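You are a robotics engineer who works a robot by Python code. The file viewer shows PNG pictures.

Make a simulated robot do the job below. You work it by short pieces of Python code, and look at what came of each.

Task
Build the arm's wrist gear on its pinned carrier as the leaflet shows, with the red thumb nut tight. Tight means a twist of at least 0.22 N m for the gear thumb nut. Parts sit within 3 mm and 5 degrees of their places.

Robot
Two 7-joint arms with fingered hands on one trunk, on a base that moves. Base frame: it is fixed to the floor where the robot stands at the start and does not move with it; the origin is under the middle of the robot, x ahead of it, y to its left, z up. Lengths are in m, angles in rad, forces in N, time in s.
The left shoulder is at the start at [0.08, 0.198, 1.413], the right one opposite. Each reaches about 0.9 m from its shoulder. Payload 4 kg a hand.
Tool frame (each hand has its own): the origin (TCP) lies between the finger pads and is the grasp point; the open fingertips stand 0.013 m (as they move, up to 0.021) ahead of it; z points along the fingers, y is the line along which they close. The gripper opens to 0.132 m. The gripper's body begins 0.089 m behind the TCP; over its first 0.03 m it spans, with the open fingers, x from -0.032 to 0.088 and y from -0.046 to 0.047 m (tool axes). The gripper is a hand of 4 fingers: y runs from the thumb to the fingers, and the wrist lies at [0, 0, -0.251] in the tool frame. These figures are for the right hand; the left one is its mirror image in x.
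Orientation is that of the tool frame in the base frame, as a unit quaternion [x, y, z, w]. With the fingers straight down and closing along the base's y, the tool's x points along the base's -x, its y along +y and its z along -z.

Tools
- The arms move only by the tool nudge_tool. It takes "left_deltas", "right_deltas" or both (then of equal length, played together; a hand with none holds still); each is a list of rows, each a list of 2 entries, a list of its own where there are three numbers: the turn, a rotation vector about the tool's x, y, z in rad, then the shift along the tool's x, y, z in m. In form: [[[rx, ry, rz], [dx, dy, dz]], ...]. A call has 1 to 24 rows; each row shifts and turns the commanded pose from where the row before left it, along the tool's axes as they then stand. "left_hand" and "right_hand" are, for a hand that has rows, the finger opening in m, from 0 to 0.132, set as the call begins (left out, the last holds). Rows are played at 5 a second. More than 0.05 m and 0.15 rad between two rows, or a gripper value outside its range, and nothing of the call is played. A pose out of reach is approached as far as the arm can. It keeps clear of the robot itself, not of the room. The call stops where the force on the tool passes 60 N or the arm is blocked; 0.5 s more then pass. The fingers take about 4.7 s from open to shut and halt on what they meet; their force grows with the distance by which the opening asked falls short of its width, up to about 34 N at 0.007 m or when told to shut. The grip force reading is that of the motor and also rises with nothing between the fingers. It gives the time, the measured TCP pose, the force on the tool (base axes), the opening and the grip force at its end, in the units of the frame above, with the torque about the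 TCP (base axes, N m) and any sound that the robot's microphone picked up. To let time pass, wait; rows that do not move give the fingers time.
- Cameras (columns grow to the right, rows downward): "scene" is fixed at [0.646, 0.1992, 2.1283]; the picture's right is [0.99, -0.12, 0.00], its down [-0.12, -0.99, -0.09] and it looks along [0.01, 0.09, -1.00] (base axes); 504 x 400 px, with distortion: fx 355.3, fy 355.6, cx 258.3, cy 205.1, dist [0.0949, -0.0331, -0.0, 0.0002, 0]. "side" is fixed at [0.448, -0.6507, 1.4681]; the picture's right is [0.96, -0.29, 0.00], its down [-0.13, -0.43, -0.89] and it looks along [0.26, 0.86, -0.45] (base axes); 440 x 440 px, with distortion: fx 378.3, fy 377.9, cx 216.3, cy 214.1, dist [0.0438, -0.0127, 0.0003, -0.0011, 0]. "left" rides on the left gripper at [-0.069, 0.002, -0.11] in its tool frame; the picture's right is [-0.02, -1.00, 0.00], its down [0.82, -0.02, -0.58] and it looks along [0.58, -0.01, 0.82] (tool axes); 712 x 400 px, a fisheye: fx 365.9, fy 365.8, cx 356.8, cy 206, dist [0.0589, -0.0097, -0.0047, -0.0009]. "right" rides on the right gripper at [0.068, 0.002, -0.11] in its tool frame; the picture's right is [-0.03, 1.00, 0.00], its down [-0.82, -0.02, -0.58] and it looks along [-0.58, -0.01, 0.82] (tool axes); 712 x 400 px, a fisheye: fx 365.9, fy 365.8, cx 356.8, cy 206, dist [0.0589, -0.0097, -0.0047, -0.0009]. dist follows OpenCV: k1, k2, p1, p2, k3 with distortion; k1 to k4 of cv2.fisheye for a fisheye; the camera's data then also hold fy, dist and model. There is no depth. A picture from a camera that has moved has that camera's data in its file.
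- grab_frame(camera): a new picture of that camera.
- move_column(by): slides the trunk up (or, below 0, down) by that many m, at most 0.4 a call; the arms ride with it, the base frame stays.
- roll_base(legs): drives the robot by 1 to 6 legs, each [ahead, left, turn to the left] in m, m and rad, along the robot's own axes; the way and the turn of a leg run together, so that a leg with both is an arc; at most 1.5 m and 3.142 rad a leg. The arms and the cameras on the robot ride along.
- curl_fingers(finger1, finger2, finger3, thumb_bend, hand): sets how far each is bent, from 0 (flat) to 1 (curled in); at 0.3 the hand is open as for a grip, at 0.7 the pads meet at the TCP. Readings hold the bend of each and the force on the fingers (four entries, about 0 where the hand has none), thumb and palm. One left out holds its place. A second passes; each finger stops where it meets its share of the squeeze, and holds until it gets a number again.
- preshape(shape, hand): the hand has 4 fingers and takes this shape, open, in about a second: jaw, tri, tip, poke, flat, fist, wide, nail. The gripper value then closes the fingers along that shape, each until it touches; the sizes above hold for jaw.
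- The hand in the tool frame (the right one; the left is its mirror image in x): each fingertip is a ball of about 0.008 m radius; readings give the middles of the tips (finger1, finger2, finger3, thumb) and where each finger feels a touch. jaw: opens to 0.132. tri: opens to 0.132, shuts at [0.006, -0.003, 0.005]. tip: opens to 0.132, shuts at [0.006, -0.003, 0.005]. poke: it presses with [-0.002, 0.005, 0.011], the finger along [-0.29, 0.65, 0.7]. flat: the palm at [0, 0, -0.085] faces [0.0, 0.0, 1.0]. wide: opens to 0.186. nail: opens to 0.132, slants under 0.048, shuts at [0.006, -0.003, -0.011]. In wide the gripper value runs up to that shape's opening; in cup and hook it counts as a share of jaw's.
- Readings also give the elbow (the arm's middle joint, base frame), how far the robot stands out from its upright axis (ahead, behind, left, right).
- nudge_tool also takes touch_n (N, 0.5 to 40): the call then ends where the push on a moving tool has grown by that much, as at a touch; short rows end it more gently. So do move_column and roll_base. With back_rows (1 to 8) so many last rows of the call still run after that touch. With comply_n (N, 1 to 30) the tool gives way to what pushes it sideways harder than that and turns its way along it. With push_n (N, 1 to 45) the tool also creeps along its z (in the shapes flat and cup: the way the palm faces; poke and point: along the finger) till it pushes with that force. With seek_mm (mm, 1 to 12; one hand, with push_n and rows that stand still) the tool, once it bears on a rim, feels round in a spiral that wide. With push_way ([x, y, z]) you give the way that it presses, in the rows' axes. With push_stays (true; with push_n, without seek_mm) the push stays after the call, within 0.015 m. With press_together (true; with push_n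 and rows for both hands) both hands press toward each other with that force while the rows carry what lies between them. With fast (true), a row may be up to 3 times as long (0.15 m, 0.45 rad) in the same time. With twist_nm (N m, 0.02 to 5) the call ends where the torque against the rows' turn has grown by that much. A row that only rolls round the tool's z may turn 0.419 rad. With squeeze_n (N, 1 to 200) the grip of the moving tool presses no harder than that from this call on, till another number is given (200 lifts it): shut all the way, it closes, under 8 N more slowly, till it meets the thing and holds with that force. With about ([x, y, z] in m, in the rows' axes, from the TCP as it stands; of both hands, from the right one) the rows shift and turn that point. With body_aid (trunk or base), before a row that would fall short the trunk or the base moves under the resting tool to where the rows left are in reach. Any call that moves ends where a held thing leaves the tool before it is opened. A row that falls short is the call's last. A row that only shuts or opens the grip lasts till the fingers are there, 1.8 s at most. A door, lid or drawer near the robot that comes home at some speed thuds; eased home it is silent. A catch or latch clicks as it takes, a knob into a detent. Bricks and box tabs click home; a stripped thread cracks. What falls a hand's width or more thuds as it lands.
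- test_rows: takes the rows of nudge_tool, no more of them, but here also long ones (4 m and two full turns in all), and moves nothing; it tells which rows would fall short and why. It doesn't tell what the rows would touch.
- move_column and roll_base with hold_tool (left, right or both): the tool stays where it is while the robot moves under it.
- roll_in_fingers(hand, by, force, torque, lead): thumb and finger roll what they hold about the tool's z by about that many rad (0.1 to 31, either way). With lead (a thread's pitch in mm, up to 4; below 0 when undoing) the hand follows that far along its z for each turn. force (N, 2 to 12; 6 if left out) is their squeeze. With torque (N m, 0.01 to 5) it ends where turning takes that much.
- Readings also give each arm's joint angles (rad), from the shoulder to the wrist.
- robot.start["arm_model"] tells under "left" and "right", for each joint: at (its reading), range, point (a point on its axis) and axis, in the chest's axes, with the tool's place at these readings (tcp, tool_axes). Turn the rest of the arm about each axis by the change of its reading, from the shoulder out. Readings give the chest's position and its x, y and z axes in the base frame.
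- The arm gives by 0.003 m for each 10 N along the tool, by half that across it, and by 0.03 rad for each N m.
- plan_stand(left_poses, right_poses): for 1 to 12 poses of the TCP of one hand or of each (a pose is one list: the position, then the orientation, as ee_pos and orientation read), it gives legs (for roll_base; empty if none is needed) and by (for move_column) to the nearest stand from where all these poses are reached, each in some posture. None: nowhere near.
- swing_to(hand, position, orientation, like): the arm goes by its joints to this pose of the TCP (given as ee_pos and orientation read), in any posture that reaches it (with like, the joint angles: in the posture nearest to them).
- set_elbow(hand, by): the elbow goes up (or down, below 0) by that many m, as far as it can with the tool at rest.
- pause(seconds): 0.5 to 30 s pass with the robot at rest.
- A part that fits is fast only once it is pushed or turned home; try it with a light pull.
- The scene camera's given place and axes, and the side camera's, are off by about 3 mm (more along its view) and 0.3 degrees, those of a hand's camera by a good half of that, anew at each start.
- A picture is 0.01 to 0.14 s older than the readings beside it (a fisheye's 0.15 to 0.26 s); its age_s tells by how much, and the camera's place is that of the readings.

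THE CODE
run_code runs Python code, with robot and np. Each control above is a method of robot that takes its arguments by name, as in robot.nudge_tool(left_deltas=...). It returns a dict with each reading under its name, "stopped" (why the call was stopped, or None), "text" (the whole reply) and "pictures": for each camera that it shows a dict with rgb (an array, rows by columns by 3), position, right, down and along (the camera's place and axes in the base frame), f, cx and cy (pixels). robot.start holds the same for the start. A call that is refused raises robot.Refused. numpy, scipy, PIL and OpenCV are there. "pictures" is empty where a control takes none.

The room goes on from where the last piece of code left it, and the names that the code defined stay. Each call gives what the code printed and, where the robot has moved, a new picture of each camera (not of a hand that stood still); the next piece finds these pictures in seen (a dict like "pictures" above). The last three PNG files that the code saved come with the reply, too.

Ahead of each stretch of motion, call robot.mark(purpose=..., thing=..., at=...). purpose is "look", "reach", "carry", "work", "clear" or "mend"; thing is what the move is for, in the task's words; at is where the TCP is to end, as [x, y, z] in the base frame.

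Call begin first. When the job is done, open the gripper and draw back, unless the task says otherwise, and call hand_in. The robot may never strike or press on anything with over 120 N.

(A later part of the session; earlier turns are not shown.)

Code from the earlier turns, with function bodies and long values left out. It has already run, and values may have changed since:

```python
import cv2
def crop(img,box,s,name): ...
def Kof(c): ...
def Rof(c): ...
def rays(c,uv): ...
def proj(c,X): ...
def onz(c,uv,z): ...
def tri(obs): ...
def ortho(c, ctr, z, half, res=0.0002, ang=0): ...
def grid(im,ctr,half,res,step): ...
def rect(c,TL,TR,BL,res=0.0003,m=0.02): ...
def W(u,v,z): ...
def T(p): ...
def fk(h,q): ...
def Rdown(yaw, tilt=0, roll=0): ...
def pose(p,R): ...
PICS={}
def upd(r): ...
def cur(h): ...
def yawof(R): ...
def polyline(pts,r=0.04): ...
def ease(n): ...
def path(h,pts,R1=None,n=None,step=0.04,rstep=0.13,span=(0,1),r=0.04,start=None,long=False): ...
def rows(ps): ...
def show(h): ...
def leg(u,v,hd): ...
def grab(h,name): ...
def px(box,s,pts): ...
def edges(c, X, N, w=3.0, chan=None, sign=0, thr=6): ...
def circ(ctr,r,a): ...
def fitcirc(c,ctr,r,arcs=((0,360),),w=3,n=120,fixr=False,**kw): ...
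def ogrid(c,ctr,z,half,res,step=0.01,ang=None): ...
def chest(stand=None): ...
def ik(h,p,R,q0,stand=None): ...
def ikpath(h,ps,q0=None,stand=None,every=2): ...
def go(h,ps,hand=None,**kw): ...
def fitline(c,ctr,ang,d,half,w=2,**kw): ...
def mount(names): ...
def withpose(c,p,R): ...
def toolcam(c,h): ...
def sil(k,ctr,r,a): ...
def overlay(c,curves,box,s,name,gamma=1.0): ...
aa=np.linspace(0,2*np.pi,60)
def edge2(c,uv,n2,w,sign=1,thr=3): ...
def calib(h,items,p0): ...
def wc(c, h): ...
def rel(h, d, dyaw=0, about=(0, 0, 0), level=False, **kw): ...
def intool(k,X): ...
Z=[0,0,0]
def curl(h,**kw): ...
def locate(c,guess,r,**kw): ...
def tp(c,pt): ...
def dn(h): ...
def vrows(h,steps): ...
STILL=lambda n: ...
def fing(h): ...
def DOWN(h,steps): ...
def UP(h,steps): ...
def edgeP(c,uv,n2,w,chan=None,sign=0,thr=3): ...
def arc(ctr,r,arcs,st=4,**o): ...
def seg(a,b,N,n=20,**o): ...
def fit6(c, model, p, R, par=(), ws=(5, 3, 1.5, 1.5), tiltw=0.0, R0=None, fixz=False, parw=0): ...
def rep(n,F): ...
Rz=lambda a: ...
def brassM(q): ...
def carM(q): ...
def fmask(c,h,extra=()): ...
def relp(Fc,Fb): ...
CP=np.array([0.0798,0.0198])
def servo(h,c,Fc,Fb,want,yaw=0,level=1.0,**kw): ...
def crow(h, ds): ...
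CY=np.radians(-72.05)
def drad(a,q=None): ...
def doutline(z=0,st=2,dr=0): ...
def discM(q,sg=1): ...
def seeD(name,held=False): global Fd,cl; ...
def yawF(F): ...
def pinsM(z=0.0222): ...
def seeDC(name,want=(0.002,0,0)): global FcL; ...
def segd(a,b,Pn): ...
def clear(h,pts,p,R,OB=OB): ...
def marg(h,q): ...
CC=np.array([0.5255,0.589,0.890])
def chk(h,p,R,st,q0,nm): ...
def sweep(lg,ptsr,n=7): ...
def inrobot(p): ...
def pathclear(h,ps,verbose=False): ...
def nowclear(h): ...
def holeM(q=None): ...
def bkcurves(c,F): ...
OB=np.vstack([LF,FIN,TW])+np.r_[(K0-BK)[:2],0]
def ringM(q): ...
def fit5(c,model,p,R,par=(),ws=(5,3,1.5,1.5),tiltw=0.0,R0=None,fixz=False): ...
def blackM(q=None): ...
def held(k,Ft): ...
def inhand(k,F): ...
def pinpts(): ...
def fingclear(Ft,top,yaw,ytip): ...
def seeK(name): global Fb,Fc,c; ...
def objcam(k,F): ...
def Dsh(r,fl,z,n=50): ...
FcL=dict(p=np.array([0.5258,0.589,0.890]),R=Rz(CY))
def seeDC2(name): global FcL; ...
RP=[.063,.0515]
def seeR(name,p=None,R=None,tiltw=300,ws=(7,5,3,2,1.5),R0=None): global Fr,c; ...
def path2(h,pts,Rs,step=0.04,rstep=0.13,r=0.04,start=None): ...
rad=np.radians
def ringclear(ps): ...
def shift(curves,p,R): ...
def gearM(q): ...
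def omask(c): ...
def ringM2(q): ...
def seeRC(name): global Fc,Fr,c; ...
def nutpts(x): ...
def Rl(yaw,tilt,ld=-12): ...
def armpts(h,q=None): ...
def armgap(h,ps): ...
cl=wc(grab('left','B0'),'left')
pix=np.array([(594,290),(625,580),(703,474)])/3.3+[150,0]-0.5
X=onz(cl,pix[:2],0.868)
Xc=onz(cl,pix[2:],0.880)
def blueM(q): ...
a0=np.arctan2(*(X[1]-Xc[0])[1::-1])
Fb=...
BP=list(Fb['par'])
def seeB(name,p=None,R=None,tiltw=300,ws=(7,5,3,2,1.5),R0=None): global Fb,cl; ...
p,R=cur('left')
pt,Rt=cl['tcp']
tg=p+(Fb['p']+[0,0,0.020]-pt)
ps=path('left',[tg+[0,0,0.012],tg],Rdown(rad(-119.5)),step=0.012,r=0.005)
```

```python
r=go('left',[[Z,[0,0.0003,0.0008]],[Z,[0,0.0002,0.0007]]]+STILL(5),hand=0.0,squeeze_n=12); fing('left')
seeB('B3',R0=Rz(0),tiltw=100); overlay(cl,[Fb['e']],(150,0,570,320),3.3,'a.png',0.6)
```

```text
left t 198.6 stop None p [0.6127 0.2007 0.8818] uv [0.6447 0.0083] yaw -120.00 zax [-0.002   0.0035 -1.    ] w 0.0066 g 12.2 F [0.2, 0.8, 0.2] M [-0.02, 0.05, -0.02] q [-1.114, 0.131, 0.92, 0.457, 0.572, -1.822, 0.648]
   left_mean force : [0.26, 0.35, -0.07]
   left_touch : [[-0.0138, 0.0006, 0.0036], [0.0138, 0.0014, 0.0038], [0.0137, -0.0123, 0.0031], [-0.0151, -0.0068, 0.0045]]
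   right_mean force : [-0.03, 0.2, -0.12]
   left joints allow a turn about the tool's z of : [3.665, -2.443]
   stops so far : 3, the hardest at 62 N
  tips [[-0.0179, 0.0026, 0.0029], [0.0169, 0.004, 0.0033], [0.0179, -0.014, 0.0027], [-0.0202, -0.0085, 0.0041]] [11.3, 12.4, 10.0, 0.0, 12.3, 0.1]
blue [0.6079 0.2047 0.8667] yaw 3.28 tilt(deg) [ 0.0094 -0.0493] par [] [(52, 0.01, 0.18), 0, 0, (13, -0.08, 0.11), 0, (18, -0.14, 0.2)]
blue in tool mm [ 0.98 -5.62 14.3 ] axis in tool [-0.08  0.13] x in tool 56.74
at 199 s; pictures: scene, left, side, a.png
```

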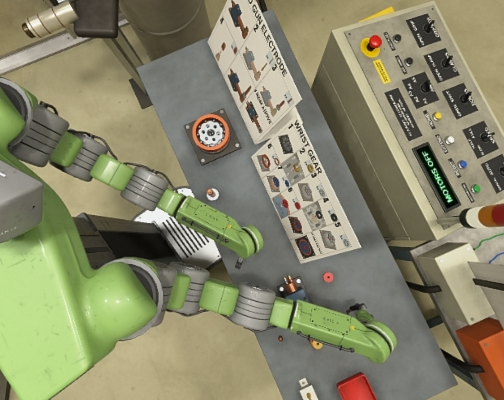

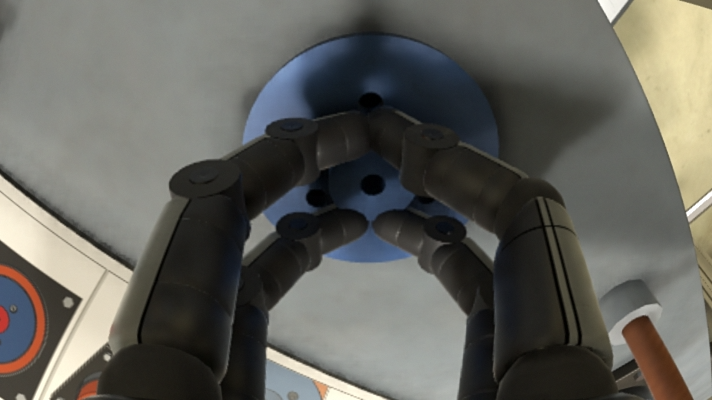

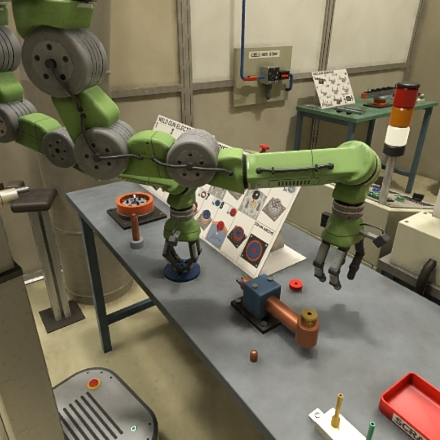

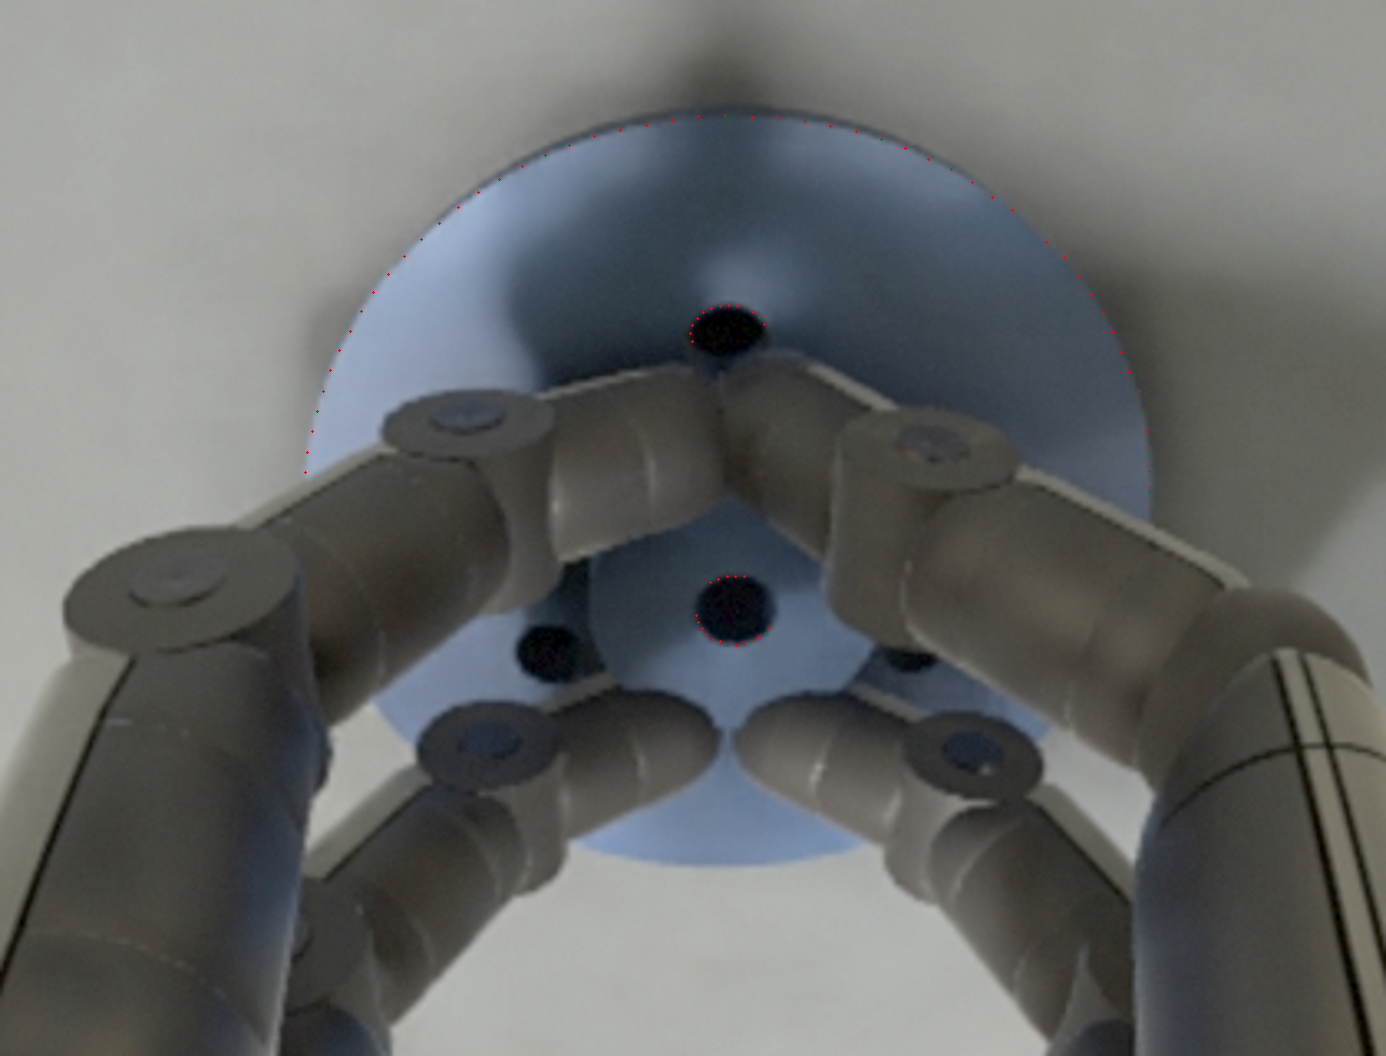

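```python
robot.mark(purpose='carry',thing='blue cover',at=[float(CC[0]),float(CC[1]),0.935])
r=go('left',UP('left',[0.003,0.005,0.004])); fing('left')
def seeBh(name,**kw):
    pt,Rt=cur('left'); seeB(name,pt+Rt.apply(Fb['tp']),Rt*Fb['tR'],tiltw=30,**kw)
seeBh('B4'); overlay(cl,[Fb['e']],(150,0,570,320),3.3,'a.png',0.6)
```

```text
left t 199.5 stop None p [0.6124 0.1999 0.8935] uv [0.6442 0.0076] yaw -120.00 zax [-0.002   0.0035 -1.    ] w 0.0066 g 11.6 F [-0.1, -0.5, -1.5] M [-0.03, 0.03, 0.02] q [-1.115, 0.113, 0.96, 0.461, 0.588, -1.859, 0.668]
   left_touch : [[-0.0145, 0.0009, 0.0036], [0.014, 0.0017, 0.0057], [0.0137, -0.0125, 0.0027], [-0.0148, -0.0075, 0.0042]]
   left joints allow a turn about the tool's z of : [3.84, -2.443]
   stops so far : 3, the hardest at 62 N
  tips [[-0.0179, 0.0026, 0.0029], [0.0169, 0.004, 0.0033], [0.0179, -0.014, 0.0027], [-0.0202, -0.0085, 0.0041]] [11.3, 12.5, 10.1, 0.0, 11.9, 0.0]
blue [0.6077 0.2036 0.8789] yaw 3.56 tilt(deg) [-0.491  -0.5412] par [] [(51, -0.01, 0.11), 0, 0, (12, -0.16, 0.21), 0, (18, -0.09, 0.17)]
blue in tool mm [ 0.96 -5.64 14.05] axis in tool [0.62 0.26] x in tool 56.46
at 200 s; pictures: scene, left, side, a.png
```

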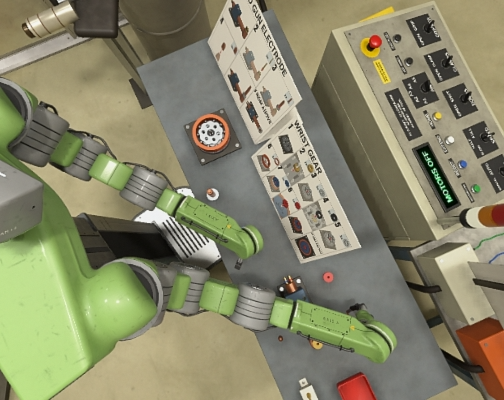

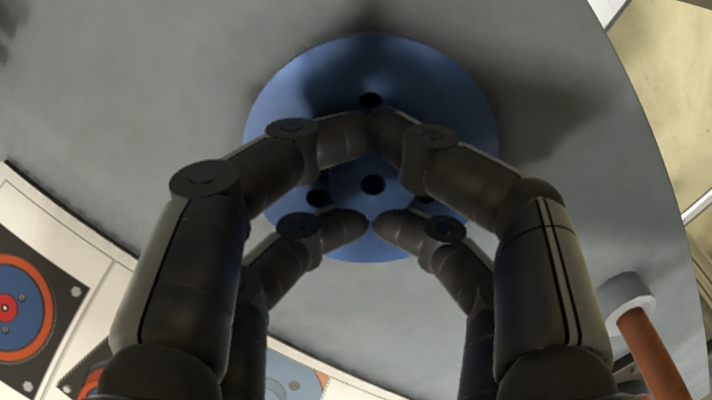

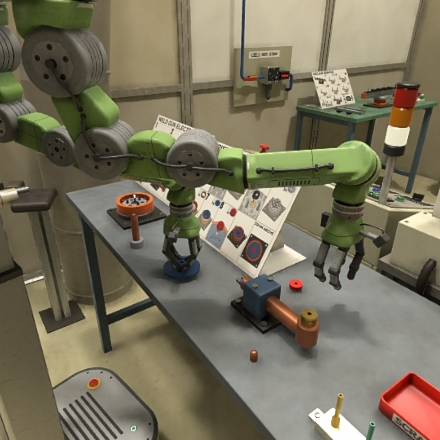

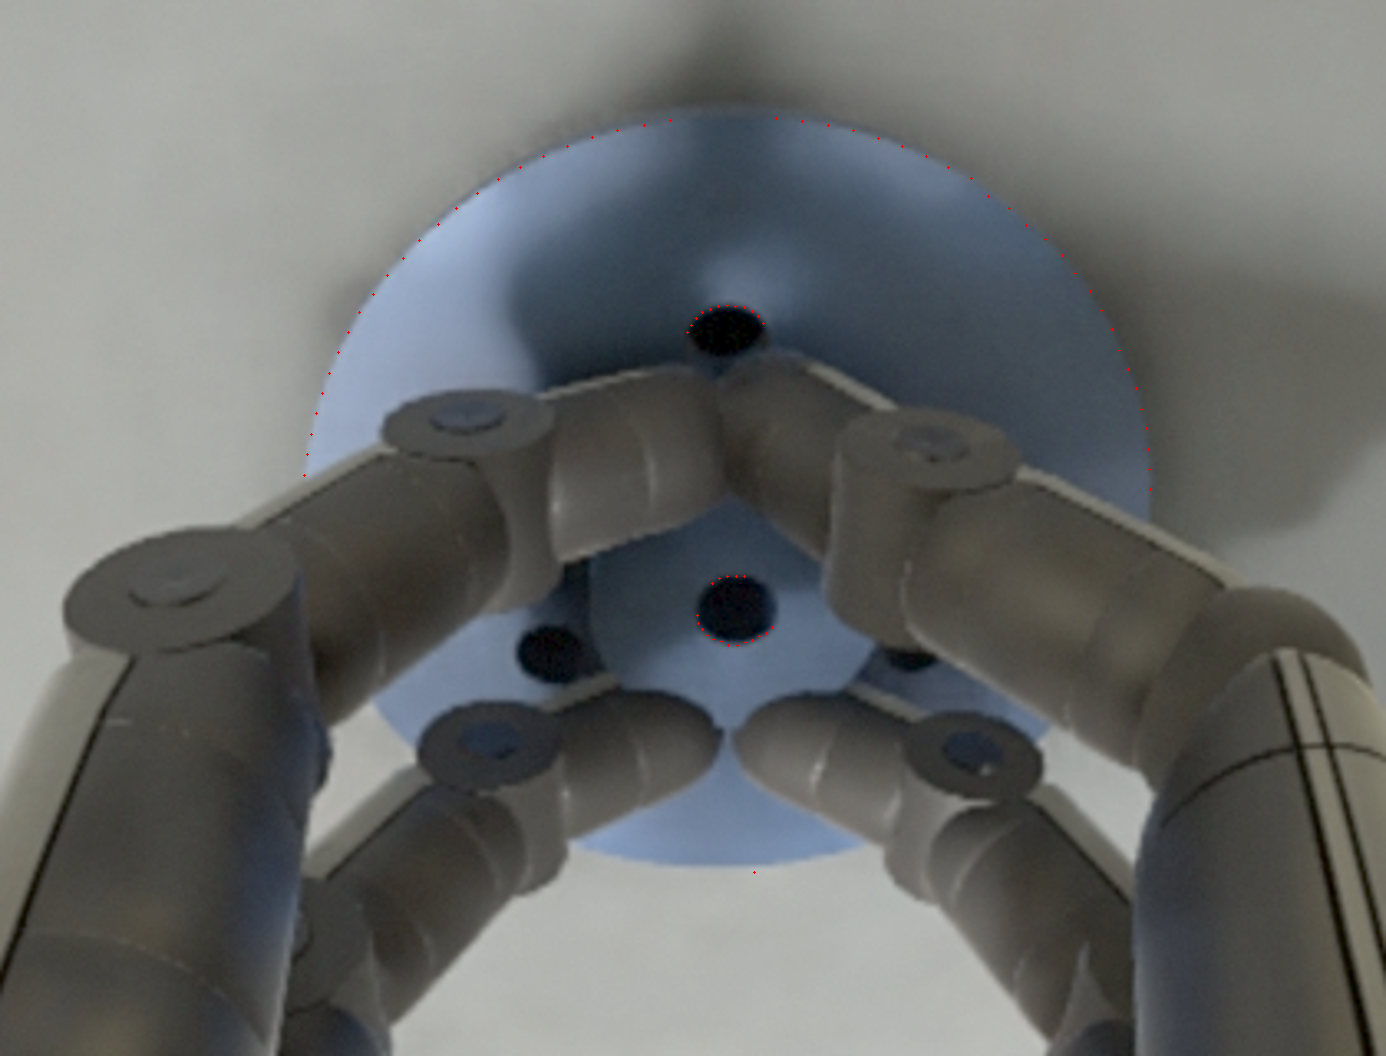

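```python
def polymask(polys,box=(150,0),s=3.3):
    m=np.zeros((400,712),np.uint8)
    for P in polys: cv2.fillPoly(m,[(np.array(P)/s+box-0.5).round().astype(np.int32)],1)
    return cv2.dilate(m,np.ones((5,5),np.uint8))
MB=polymask([[(0,900),(60,590),(235,520),(385,450),(385,410),(470,385),(535,392),(665,360),(715,375),(770,348),(810,355),(900,402),(1000,425),(1030,470),(1260,585),(1386,680),(1386,1056),(1140,1056),(1135,770),(905,650),(830,615),(820,565),(730,500),(565,565),(545,600),(480,620),(335,725),(330,800),(300,1056),(0,1056)],
[(300,900),(415,765),(420,720),(490,698),(545,705),(630,683),(700,700),(728,735),(760,700),(840,683),(920,715),(1000,712),(1045,760),(1140,880),(1140,1056),(1040,1056),(885,850),(745,775),(715,780),(570,845),(400,1056),(300,1056)]])
def blueM(q):
    ro,rh,ru,hu,rb=q
    return [arc([0,0,0],ro,((0,360),),2,chan=[0.7,0.3,0],sign=0,thr=3)]+[arc([.026*np.cos(a),.026*np.sin(a),0],rh,((0,360),),10,chan=[0,0,1],sign=1,thr=3) for a in rad([0,120,240])]+[arc([0,0,hu],rb,((0,360),),10,chan=[0,0,1],sign=1,thr=3)]
for nm in('B3','B4'):
    k=wc(PICS[nm],'left'); pt,Rt=k['tcp']
    F=fit6(dict(k,mask=MB),lambda q:blueM(BP),pt+Rt.apply(Fb['tp']),Rt*Fb['tR'],ws=(2,1.5,1.5),tiltw=0); rep(nm,F)
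    F['tp']=Rt.inv().apply(F['p']-pt); F['tR']=Rt.inv()*F['R']; print(F['tp']*1e3,np.degrees(F['tR'].apply([0,0,-1.])[:2]),np.degrees(np.arctan2(*F['tR'].apply([1.,0,0])[1::-1])))
Fb=F
p,R=cur('left'); R1=Rz(rad(47.95-3.4))*R
tg=np.r_[CC[:2],0.963]-R1.apply(Fb['tp'])
ps=path('left',[W(0.685,0.06,0.925),W(0.705,0.18,0.96),W(0.70,0.30,0.978),tg],R1,step=0.035,r=0.06); print(len(ps)-1,T(tg)); pathclear('left',ps); armgap('left',ps)
w=9
for a,b in ps:
    X=np.vstack([a+b.apply(Fb['tp']+np.c_[.05*np.cos(aa),.05*np.sin(aa),0*aa+z]) for z in(0,0.008)]); w=min(w,np.min(np.linalg.norm(X[::3,None]-OB[None],axis=2)))
print('cover clear',w)
t=robot.test_rows(left_deltas=rows(ps))['text']; print(t); assert t.startswith('every') and w>0.025
r=go('left',ps); fing('left')
cl=wc(grab('left','B5'),'left'); overlay(cl,[],(150,0,570,320),3.3,'a.png',0.6)
```

```text
B3 [0.6079 0.2047 0.8668] yaw 3.38 tilt(deg) [-0.0708  0.0077] par [] [(96, 0.03, 0.17), (28, -0.23, 0.25), (9, -0.04, 0.42), (17, -0.1, 0.12), (36, -0.14, 0.19)]
[ 0.957  -5.6191 14.2632] [-0.0872  0.2254] 56.64323573398202
B4 [0.6077 0.2036 0.8787] yaw 3.48 tilt(deg) [-0.3957  0.0696] par [] [(79, 0.05, 0.16), (28, -0.13, 0.18), (9, -0.15, 0.42), (17, -0.13, 0.22), (36, -0.13, 0.22)]
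[ 0.9706 -5.6381 14.295 ] [0.0437 0.48  ] 56.54234947646884
15 [0.6832 0.4036 0.9773]
q [-0.17 -0.74  1.59  0.93  0.79 -2.23  0.7 ] err 0.0 {'up': 0.376, 'fore': 0.186, 'wr': 0.146, 'hand': 0.11, 'cam': 0.173, 'fing': 0.047}
arm gap (axes) 0.178 min q2 -0.74
cover clear 0.06025546214874987
every row is in reach
left fingertips at the last pose, as now bent (base frame): [[0.536, 0.572, 0.973], [0.528, 0.607, 0.973], [0.511, 0.603, 0.973], [0.526, 0.568, 0.972]]
left t 203.1 stop None p [0.5307 0.5892 0.9763] uv [0.6826 0.4035] yaw -75.05 zax [-0.0076  0.0033 -1.    ] w 0.0066 g 12.1 F [0.1, -0.1, -1.7] M [0.05, 0.01, -0.01] q [-0.18, -0.735, 1.559, 0.979, 0.817, -2.271, 0.744]
   left_touch : [[-0.0144, -0.0004, 0.004], [0.0141, 0.0012, 0.0045], [0.0139, -0.0112, 0.0034], [-0.0146, -0.0067, 0.0038]]
   left joints allow a turn about the tool's z of : [4.189, -2.269]
   stops so far : 3, the hardest at 62 N
  tips [[-0.0179, 0.0026, 0.0029], [0.0179, 0.0017, 0.0035], [0.0179, -0.014, 0.0027], [-0.0202, -0.0085, 0.0041]] [11.0, 12.2, 10.1, 0.0, 11.9, 0.1]
at 203 s; pictures: scene, left, side, a.png
```

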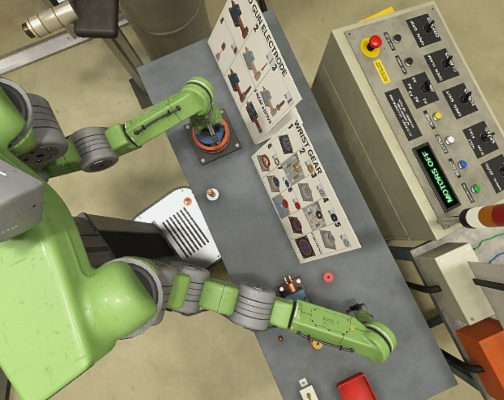

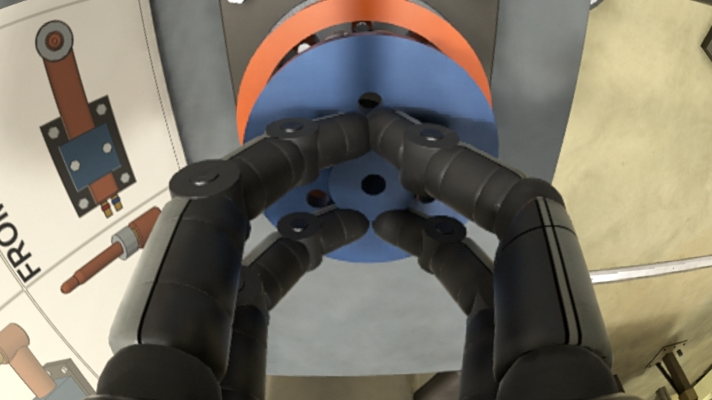

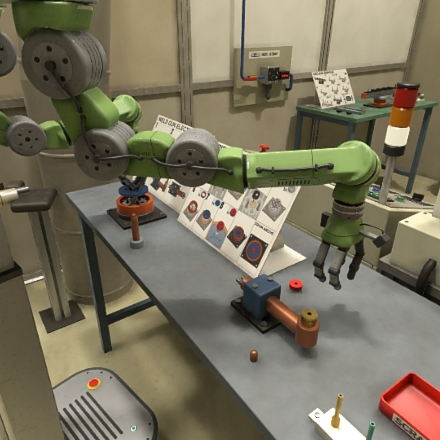

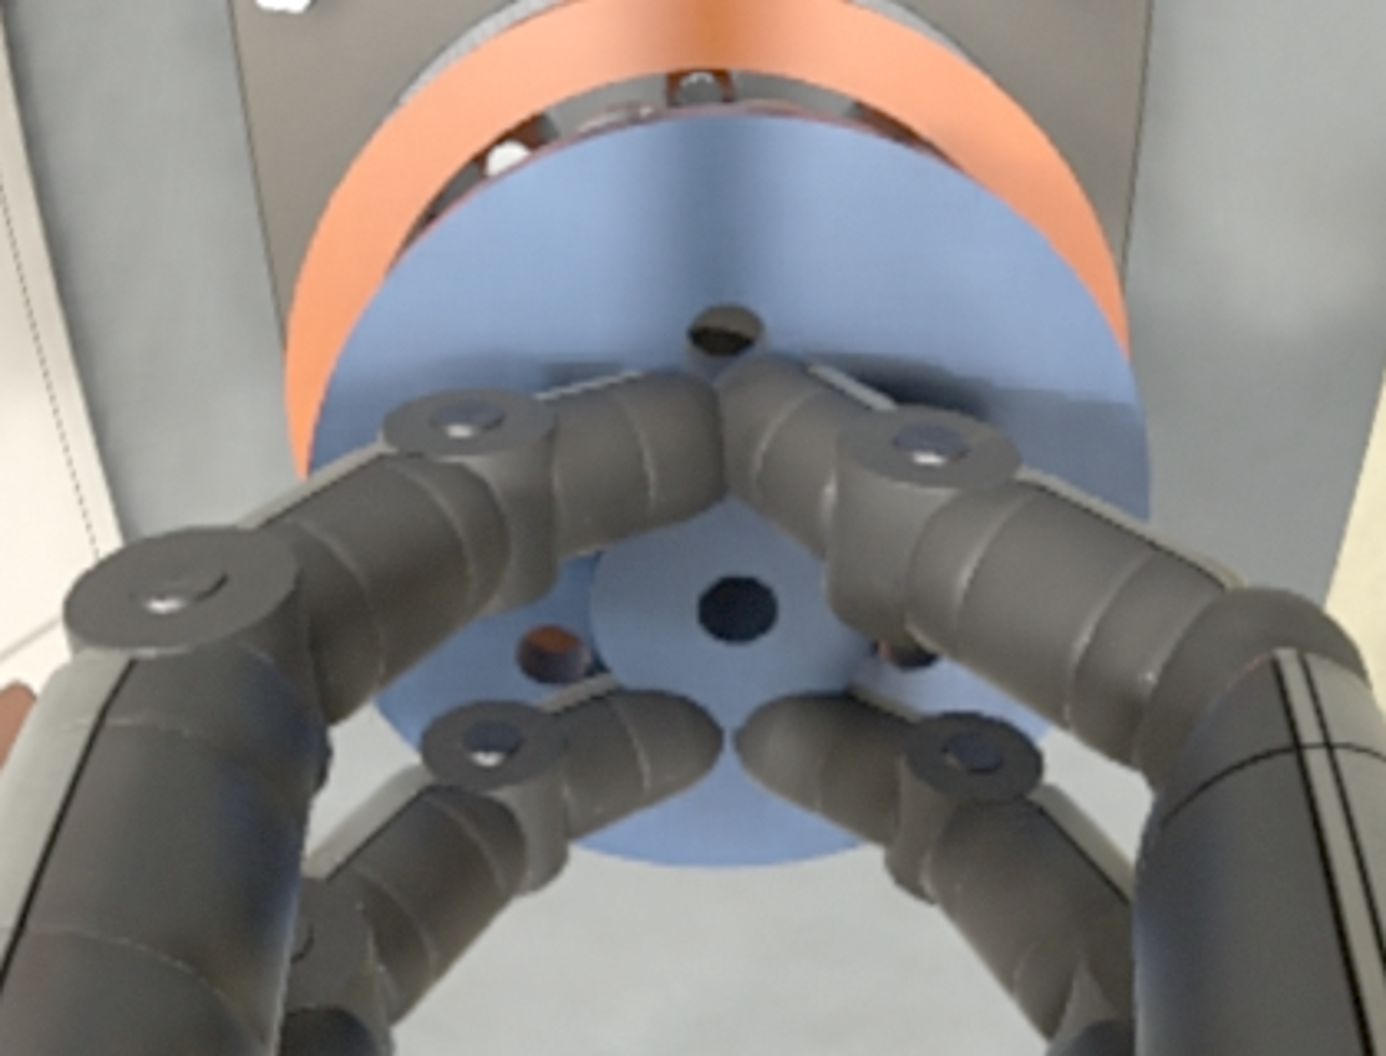

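```python
RO=np.array([-0.0005,-0.00005,0.032])
def asmM(q): 
    return [arc(RO,RP[0],((0,360),),2,chan=[1,0,0],sign=-1),arc(RO,RP[1],((0,360),),2,chan=[1,0,0],sign=1)]+carM(CP)[1:]
def seeBC(name,tw=1500):
    global cl,Fb,FcL
    cl=wc(grab('left',name),'left'); pt,Rt=cl['tcp']
    F=fit6(dict(cl,mask=MB),lambda q:blueM(BP),pt+Rt.apply(Fb['tp']),Rt*Fb['tR'],ws=(3,2,1.5,1.5),tiltw=100); rep('blue',F)
    F['tp']=Rt.inv().apply(F['p']-pt); F['tR']=Rt.inv()*F['R']; print(F['tp']*1e3,np.degrees(F['tR'].apply([0,0,-1.])[:2]),np.degrees(np.arctan2(*F['tR'].apply([1.,0,0])[1::-1]))); Fb=F
    m=MB.copy(); ex=np.vstack([proj(cl,F['p']+F['R'].apply(circ([0,0,z],0.0515,aa)[0])) for z in(0,-0.008)]); cv2.fillPoly(m,[cv2.convexHull(ex.round().astype(np.int32))],1)
    FcL=fit6(dict(cl,mask=m),asmM,CC,Rz(CY),ws=(6,4,3,2,1.5),tiltw=tw,R0=Rz(0)); rep('car',FcL)
    pins=np.vstack([proj(cl,FcL['p']+FcL['R'].apply(X)) for X,_,_ in pinsM()])
    overlay(cl,[FcL['e'],Fb['e'],pins],(150,0,570,320),3.3,'a.png',0.7)
    return relp(FcL,dict(p=Fb['p'],R=Fb['R']*Rz(-rad(120))))
seeBC('B6')
```

```text
blue [0.5245 0.5884 0.9618] yaw 48.65 tilt(deg) [-0.1745 -0.5243] par [] [(95, 0.07, 0.18), (32, -0.14, 0.3), (9, -0.02, 0.54), (19, -0.26, 0.37), (36, -0.1, 0.16)]
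[ 0.9462 -5.7204 14.3182] [0.1287 0.5876] 56.19439187487263
car [0.5258 0.5898 0.8891] yaw -71.79 tilt(deg) [-0.0026 -0.0014] par [] [(65, 0.05, 0.15), (42, -0.05, 0.11), 0, 0, (17, -0.1, 0.29), (15, 0.1, 0.23)]
rel mm [ 0.9122 -1.632  72.6784] yaw,pitch,roll [0.4417 0.4429 0.3267]
at 203 s; pictures: a.png
```

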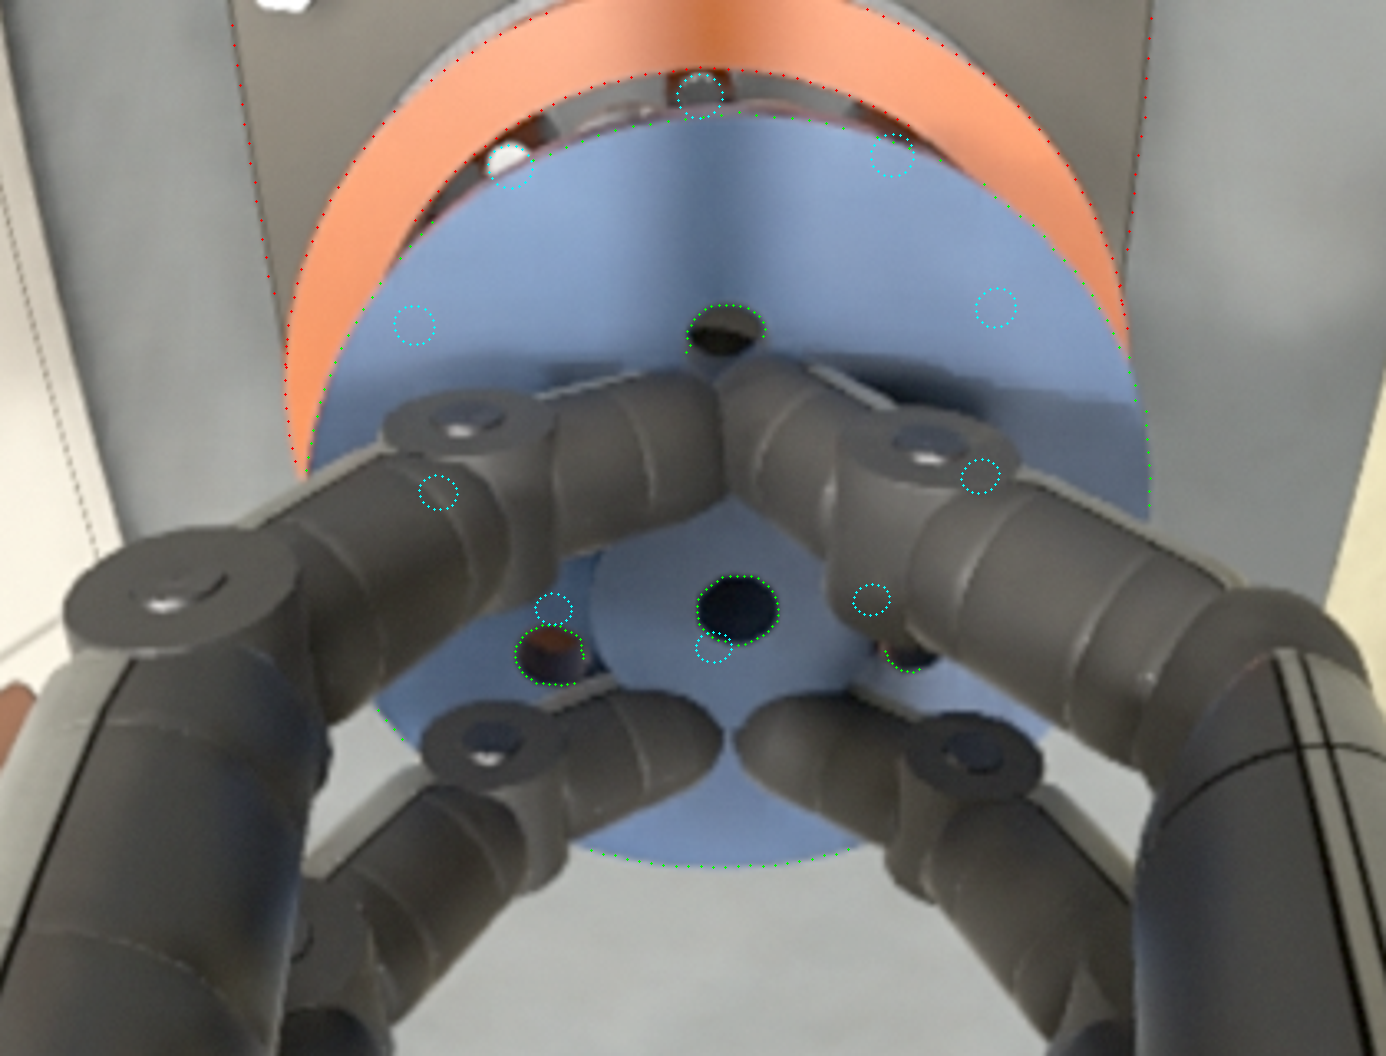

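```python
r=go('left',crow('left',[(-0.4,0.7,-2.5),(-0.35,0.6,-2.5),(0,0,-2)]))
seeBC('B7')
```

```text
left t 204.0 stop None p [0.5325 0.5909 0.968 ] uv [0.6848 0.4046] yaw -75.05 zax [-0.0076  0.0033 -1.    ] w 0.0066 g 11.8 F [-0.4, 1.1, -2.0] M [-0.01, -0.02, -0.01] q [-0.176, -0.719, 1.536, 0.974, 0.801, -2.246, 0.724]
   left_touch : [[-0.0138, 0.0004, 0.0041], [0.0143, 0.0003, 0.0047], [0.0145, -0.0124, 0.0027], [-0.015, -0.0067, 0.0036]]
   left joints allow a turn about the tool's z of : [4.189, -2.269]
   stops so far : 3, the hardest at 62 N
blue [0.5254 0.5902 0.9544] yaw 48.68 tilt(deg) [-0.211  -0.5214] par [] [(90, 0.12, 0.23), (29, -0.13, 0.39), (7, -0.27, 0.68), (18, -0.3, 0.31), (36, -0.12, 0.17)]
[ 0.9398 -5.7275 14.3107] [0.1429 0.6074] 56.20590915367879
car [0.5247 0.5896 0.8873] yaw -72.10 tilt(deg) [ 0.0005 -0.0005] par [] [(69, 0.07, 0.17), (48, -0.06, 0.11), 0, 0, (18, -0.04, 0.22), (14, -0.04, 0.22)]
rel mm [-0.4159  0.8316 67.1978] yaw,pitch,roll [0.7763 0.4307 0.3614]
at 204 s; pictures: scene, left, side, a.png
```

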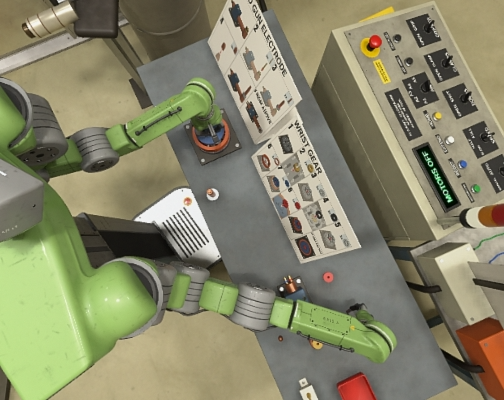

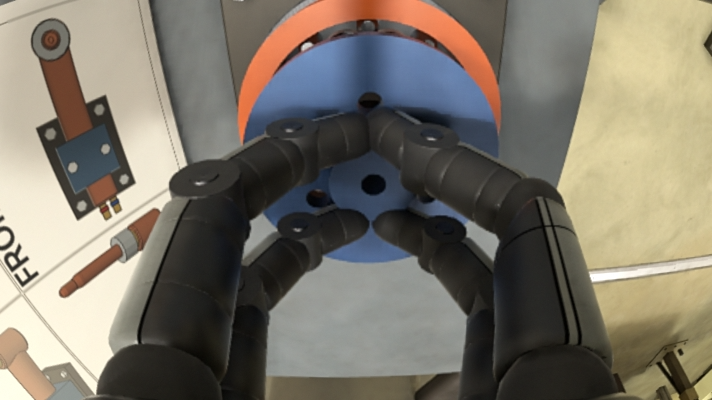

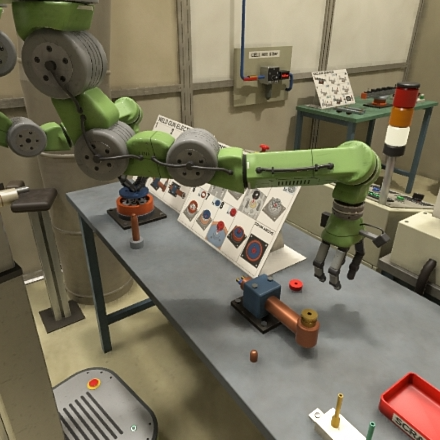

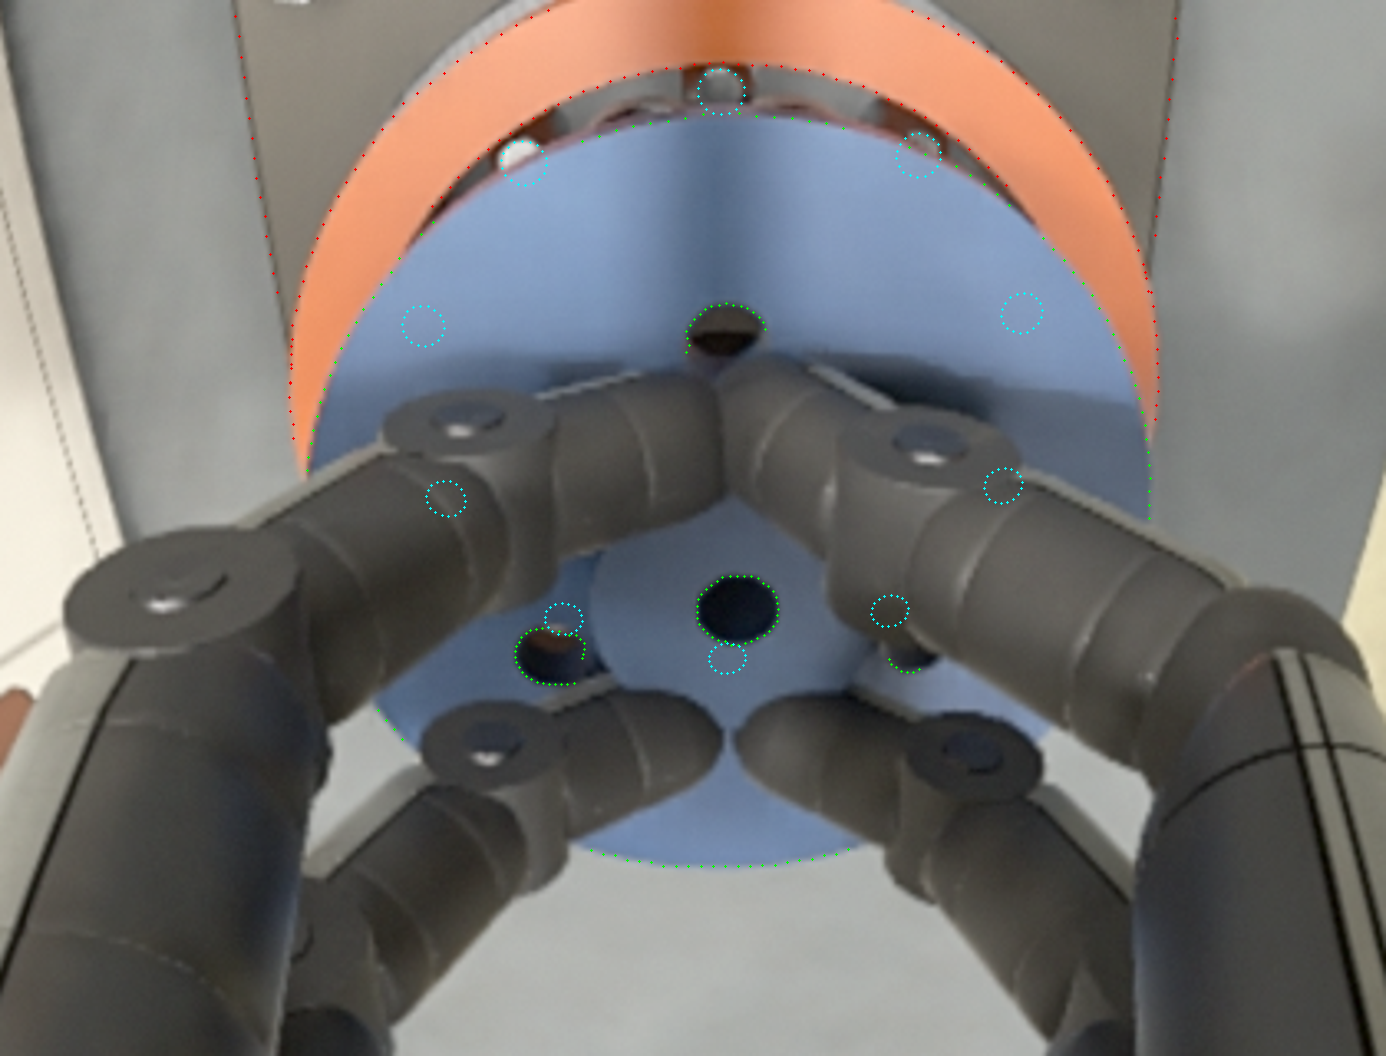

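```python
rw=crow('left',[(0.2,-0.45,-1.0)]+[(0,0,-1.0)]*8+[(0,0,-2)]*4); rw[0][0]=[0,0,rad(0.5)]
r=go('left',rw,touch_n=3.5); fing('left')
seeBC('B8')
```

```text
left t 207.2 stop None p [0.5314 0.5902 0.9538] uv [0.6836 0.4043] yaw -75.62 zax [ 0.0025  0.0032 -1.    ] w 0.0066 g 11.7 F [0.7, 0.0, -0.8] M [0.0, -0.03, 0.02] q [-0.173, -0.696, 1.452, 1.018, 0.78, -2.208, 0.688]
   left_touch : [[-0.0148, 0.0003, 0.004], [0.0136, 0.0019, 0.0054], [0.0145, -0.0114, 0.0035], [-0.0147, -0.0065, 0.0036]]
   left joints allow a turn about the tool's z of : [4.189, -2.269]
   stops so far : 3, the hardest at 62 N
  tips [[-0.0179, 0.0026, 0.0029], [0.0179, 0.0017, 0.0035], [0.0179, -0.014, 0.0027], [-0.0202, -0.0085, 0.0041]] [11.8, 13.1, 10.0, 0.0, 12.3, 0.0]
blue [0.5251 0.5902 0.939 ] yaw 48.36 tilt(deg) [-0.7543 -0.4437] par [] [(90, 0.05, 0.23), (29, -0.16, 0.27), (7, 0.11, 0.12), (17, 0.0, 0.1), (36, -0.14, 0.16)]
[ 0.8777 -5.7453 14.2586] [0.0863 0.6152] 55.98644381238092
car [0.5253 0.5893 0.8894] yaw -71.91 tilt(deg) [-0.0014  0.0015] par [] [(72, 0.08, 0.17), (48, -0.05, 0.1), 0, (1, 0.4, 0.4), (17, -0.27, 0.29), (13, -0.17, 0.25)]
rel mm [-0.9584  0.0529 49.548 ] yaw,pitch,roll [0.2674 0.1894 0.8539]
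at 207 s; pictures: scene, left, side, a.png
```

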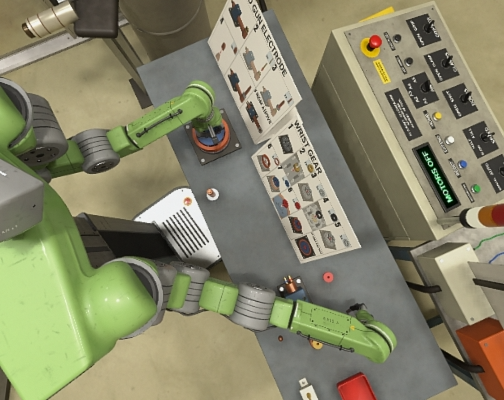

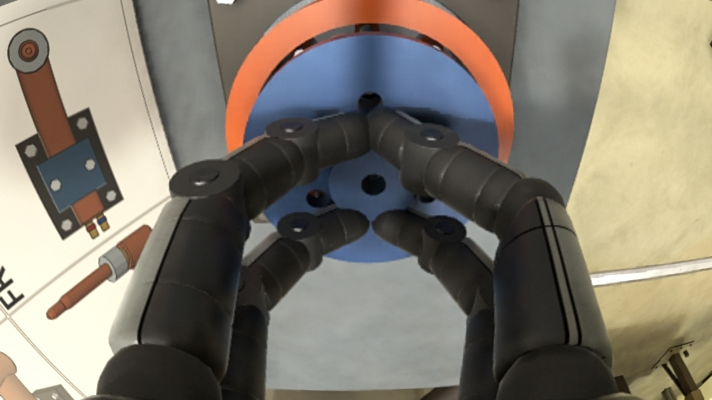

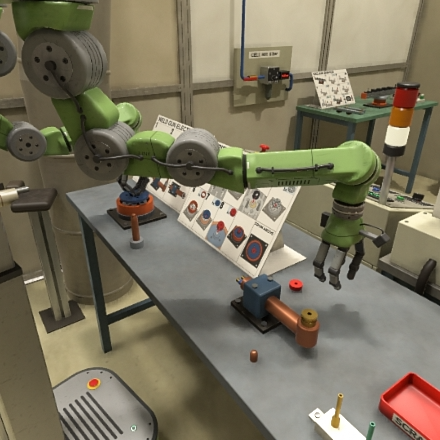

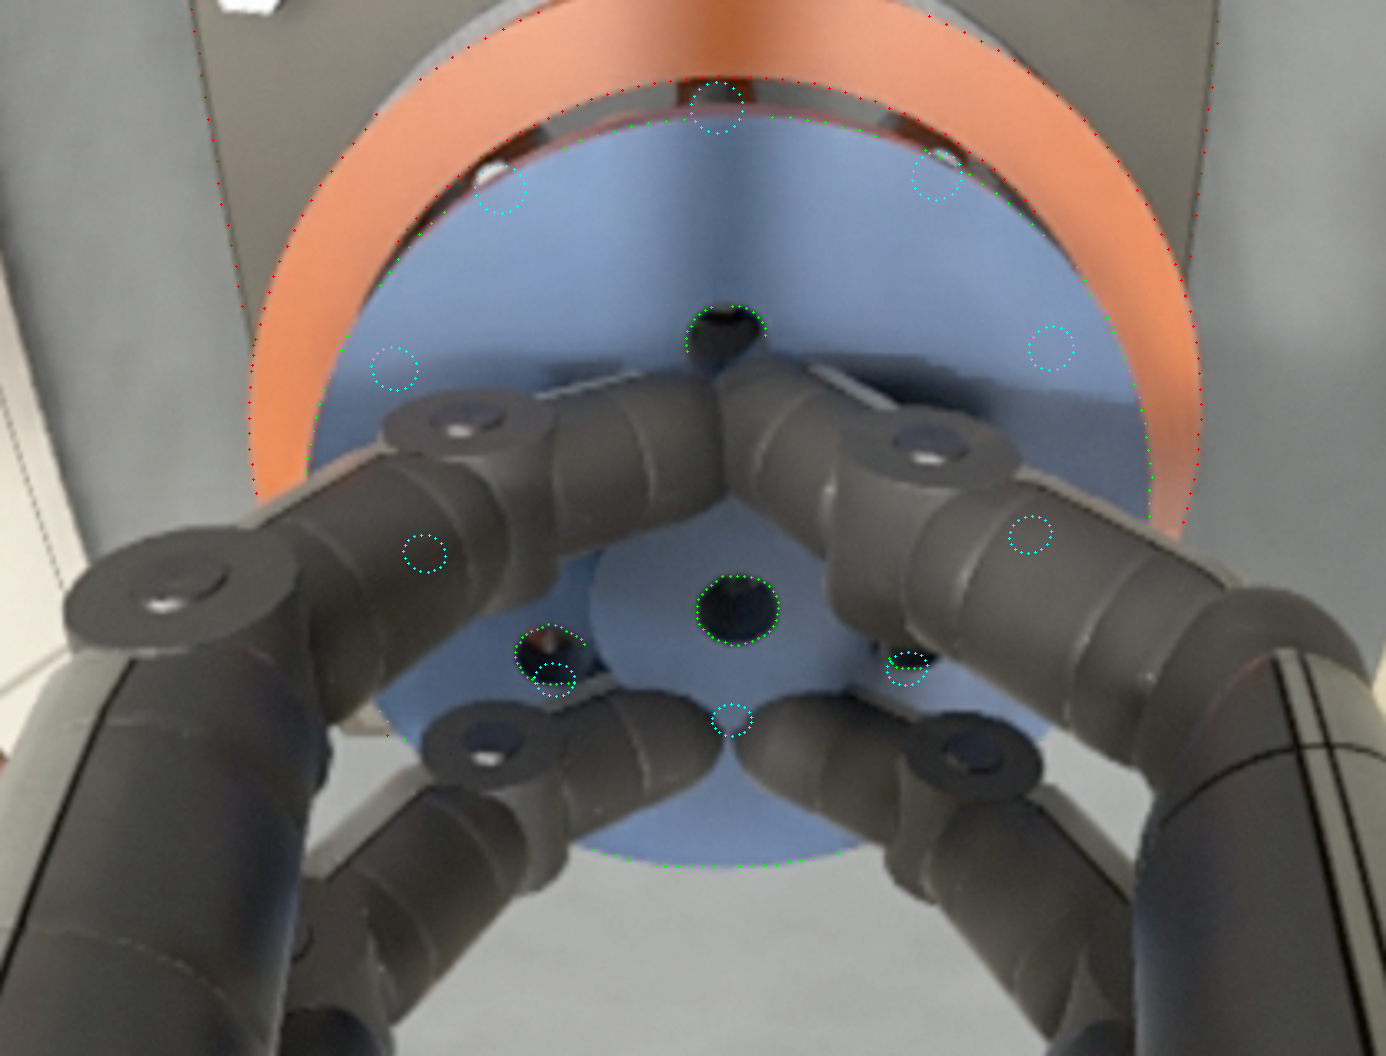

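```python
rw=crow('left',[(0.1,0,-2.0)]+[(0,0,-2.0)]*3+[(0,0,-1.2)]*11)
r=go('left',rw,touch_n=5); fing('left')
seeBC('B9')
```

```text
left t 208.3 stop stopped in row 3 (left hand): the force on the tool changed by as much as was asked; the commanded pose now lies on the row's line, as far along as the tool got p [0.5303 0.5915 0.9516] uv [0.6829 0.4059] yaw -75.62 zax [-0.0004  0.0028 -1.    ] w 0.0067 g 11.8 F [-0.3, 0.8, -2.0] M [0.01, -0.01, -0.03] q [-0.173, -0.696, 1.452, 1.016, 0.778, -2.208, 0.689]
   left_touch : [[-0.0135, 0.0, 0.0041], [0.0139, -0.0005, 0.0053], [0.0137, -0.0118, 0.0034], [-0.0144, -0.0073, 0.0034]]
   left joints allow a turn about the tool's z of : [4.189, -2.269]
   stops so far : 3, the hardest at 62 N
   stopped in row 3 (left hand) : the force on the tool changed by as much as was asked; the commanded pose now lies on the row's line, as far along as the tool got
  tips [[-0.0179, 0.0026, 0.0029], [0.0179, 0.0017, 0.0035], [0.0179, -0.014, 0.0027], [-0.0202, -0.0085, 0.0041]] [12.5, 14.0, 10.2, 0.0, 12.4, 0.1]
blue [0.5245 0.5902 0.9376] yaw 48.78 tilt(deg) [-0.6578 -0.4066] par [] [(87, 0.06, 0.26), (28, -0.11, 0.29), (6, -0.03, 0.21), (19, -0.06, 0.17), (36, -0.15, 0.2)]
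[ 0.8576 -5.6981 14.1824] [0.0774 0.6125] 55.56134919782916
car [0.5248 0.5897 0.8886] yaw -72.14 tilt(deg) [-0.0012  0.0012] par [] [(74, 0.07, 0.1), (45, -0.07, 0.15), 0, (1, 0.84, 0.84), (17, -0.3, 0.41), (13, -0.23, 0.3)]
rel mm [-0.6232 -0.082  48.9875] yaw,pitch,roll [0.9176 0.1867 0.7501]
at 208 s; pictures: scene, side, a.png
```

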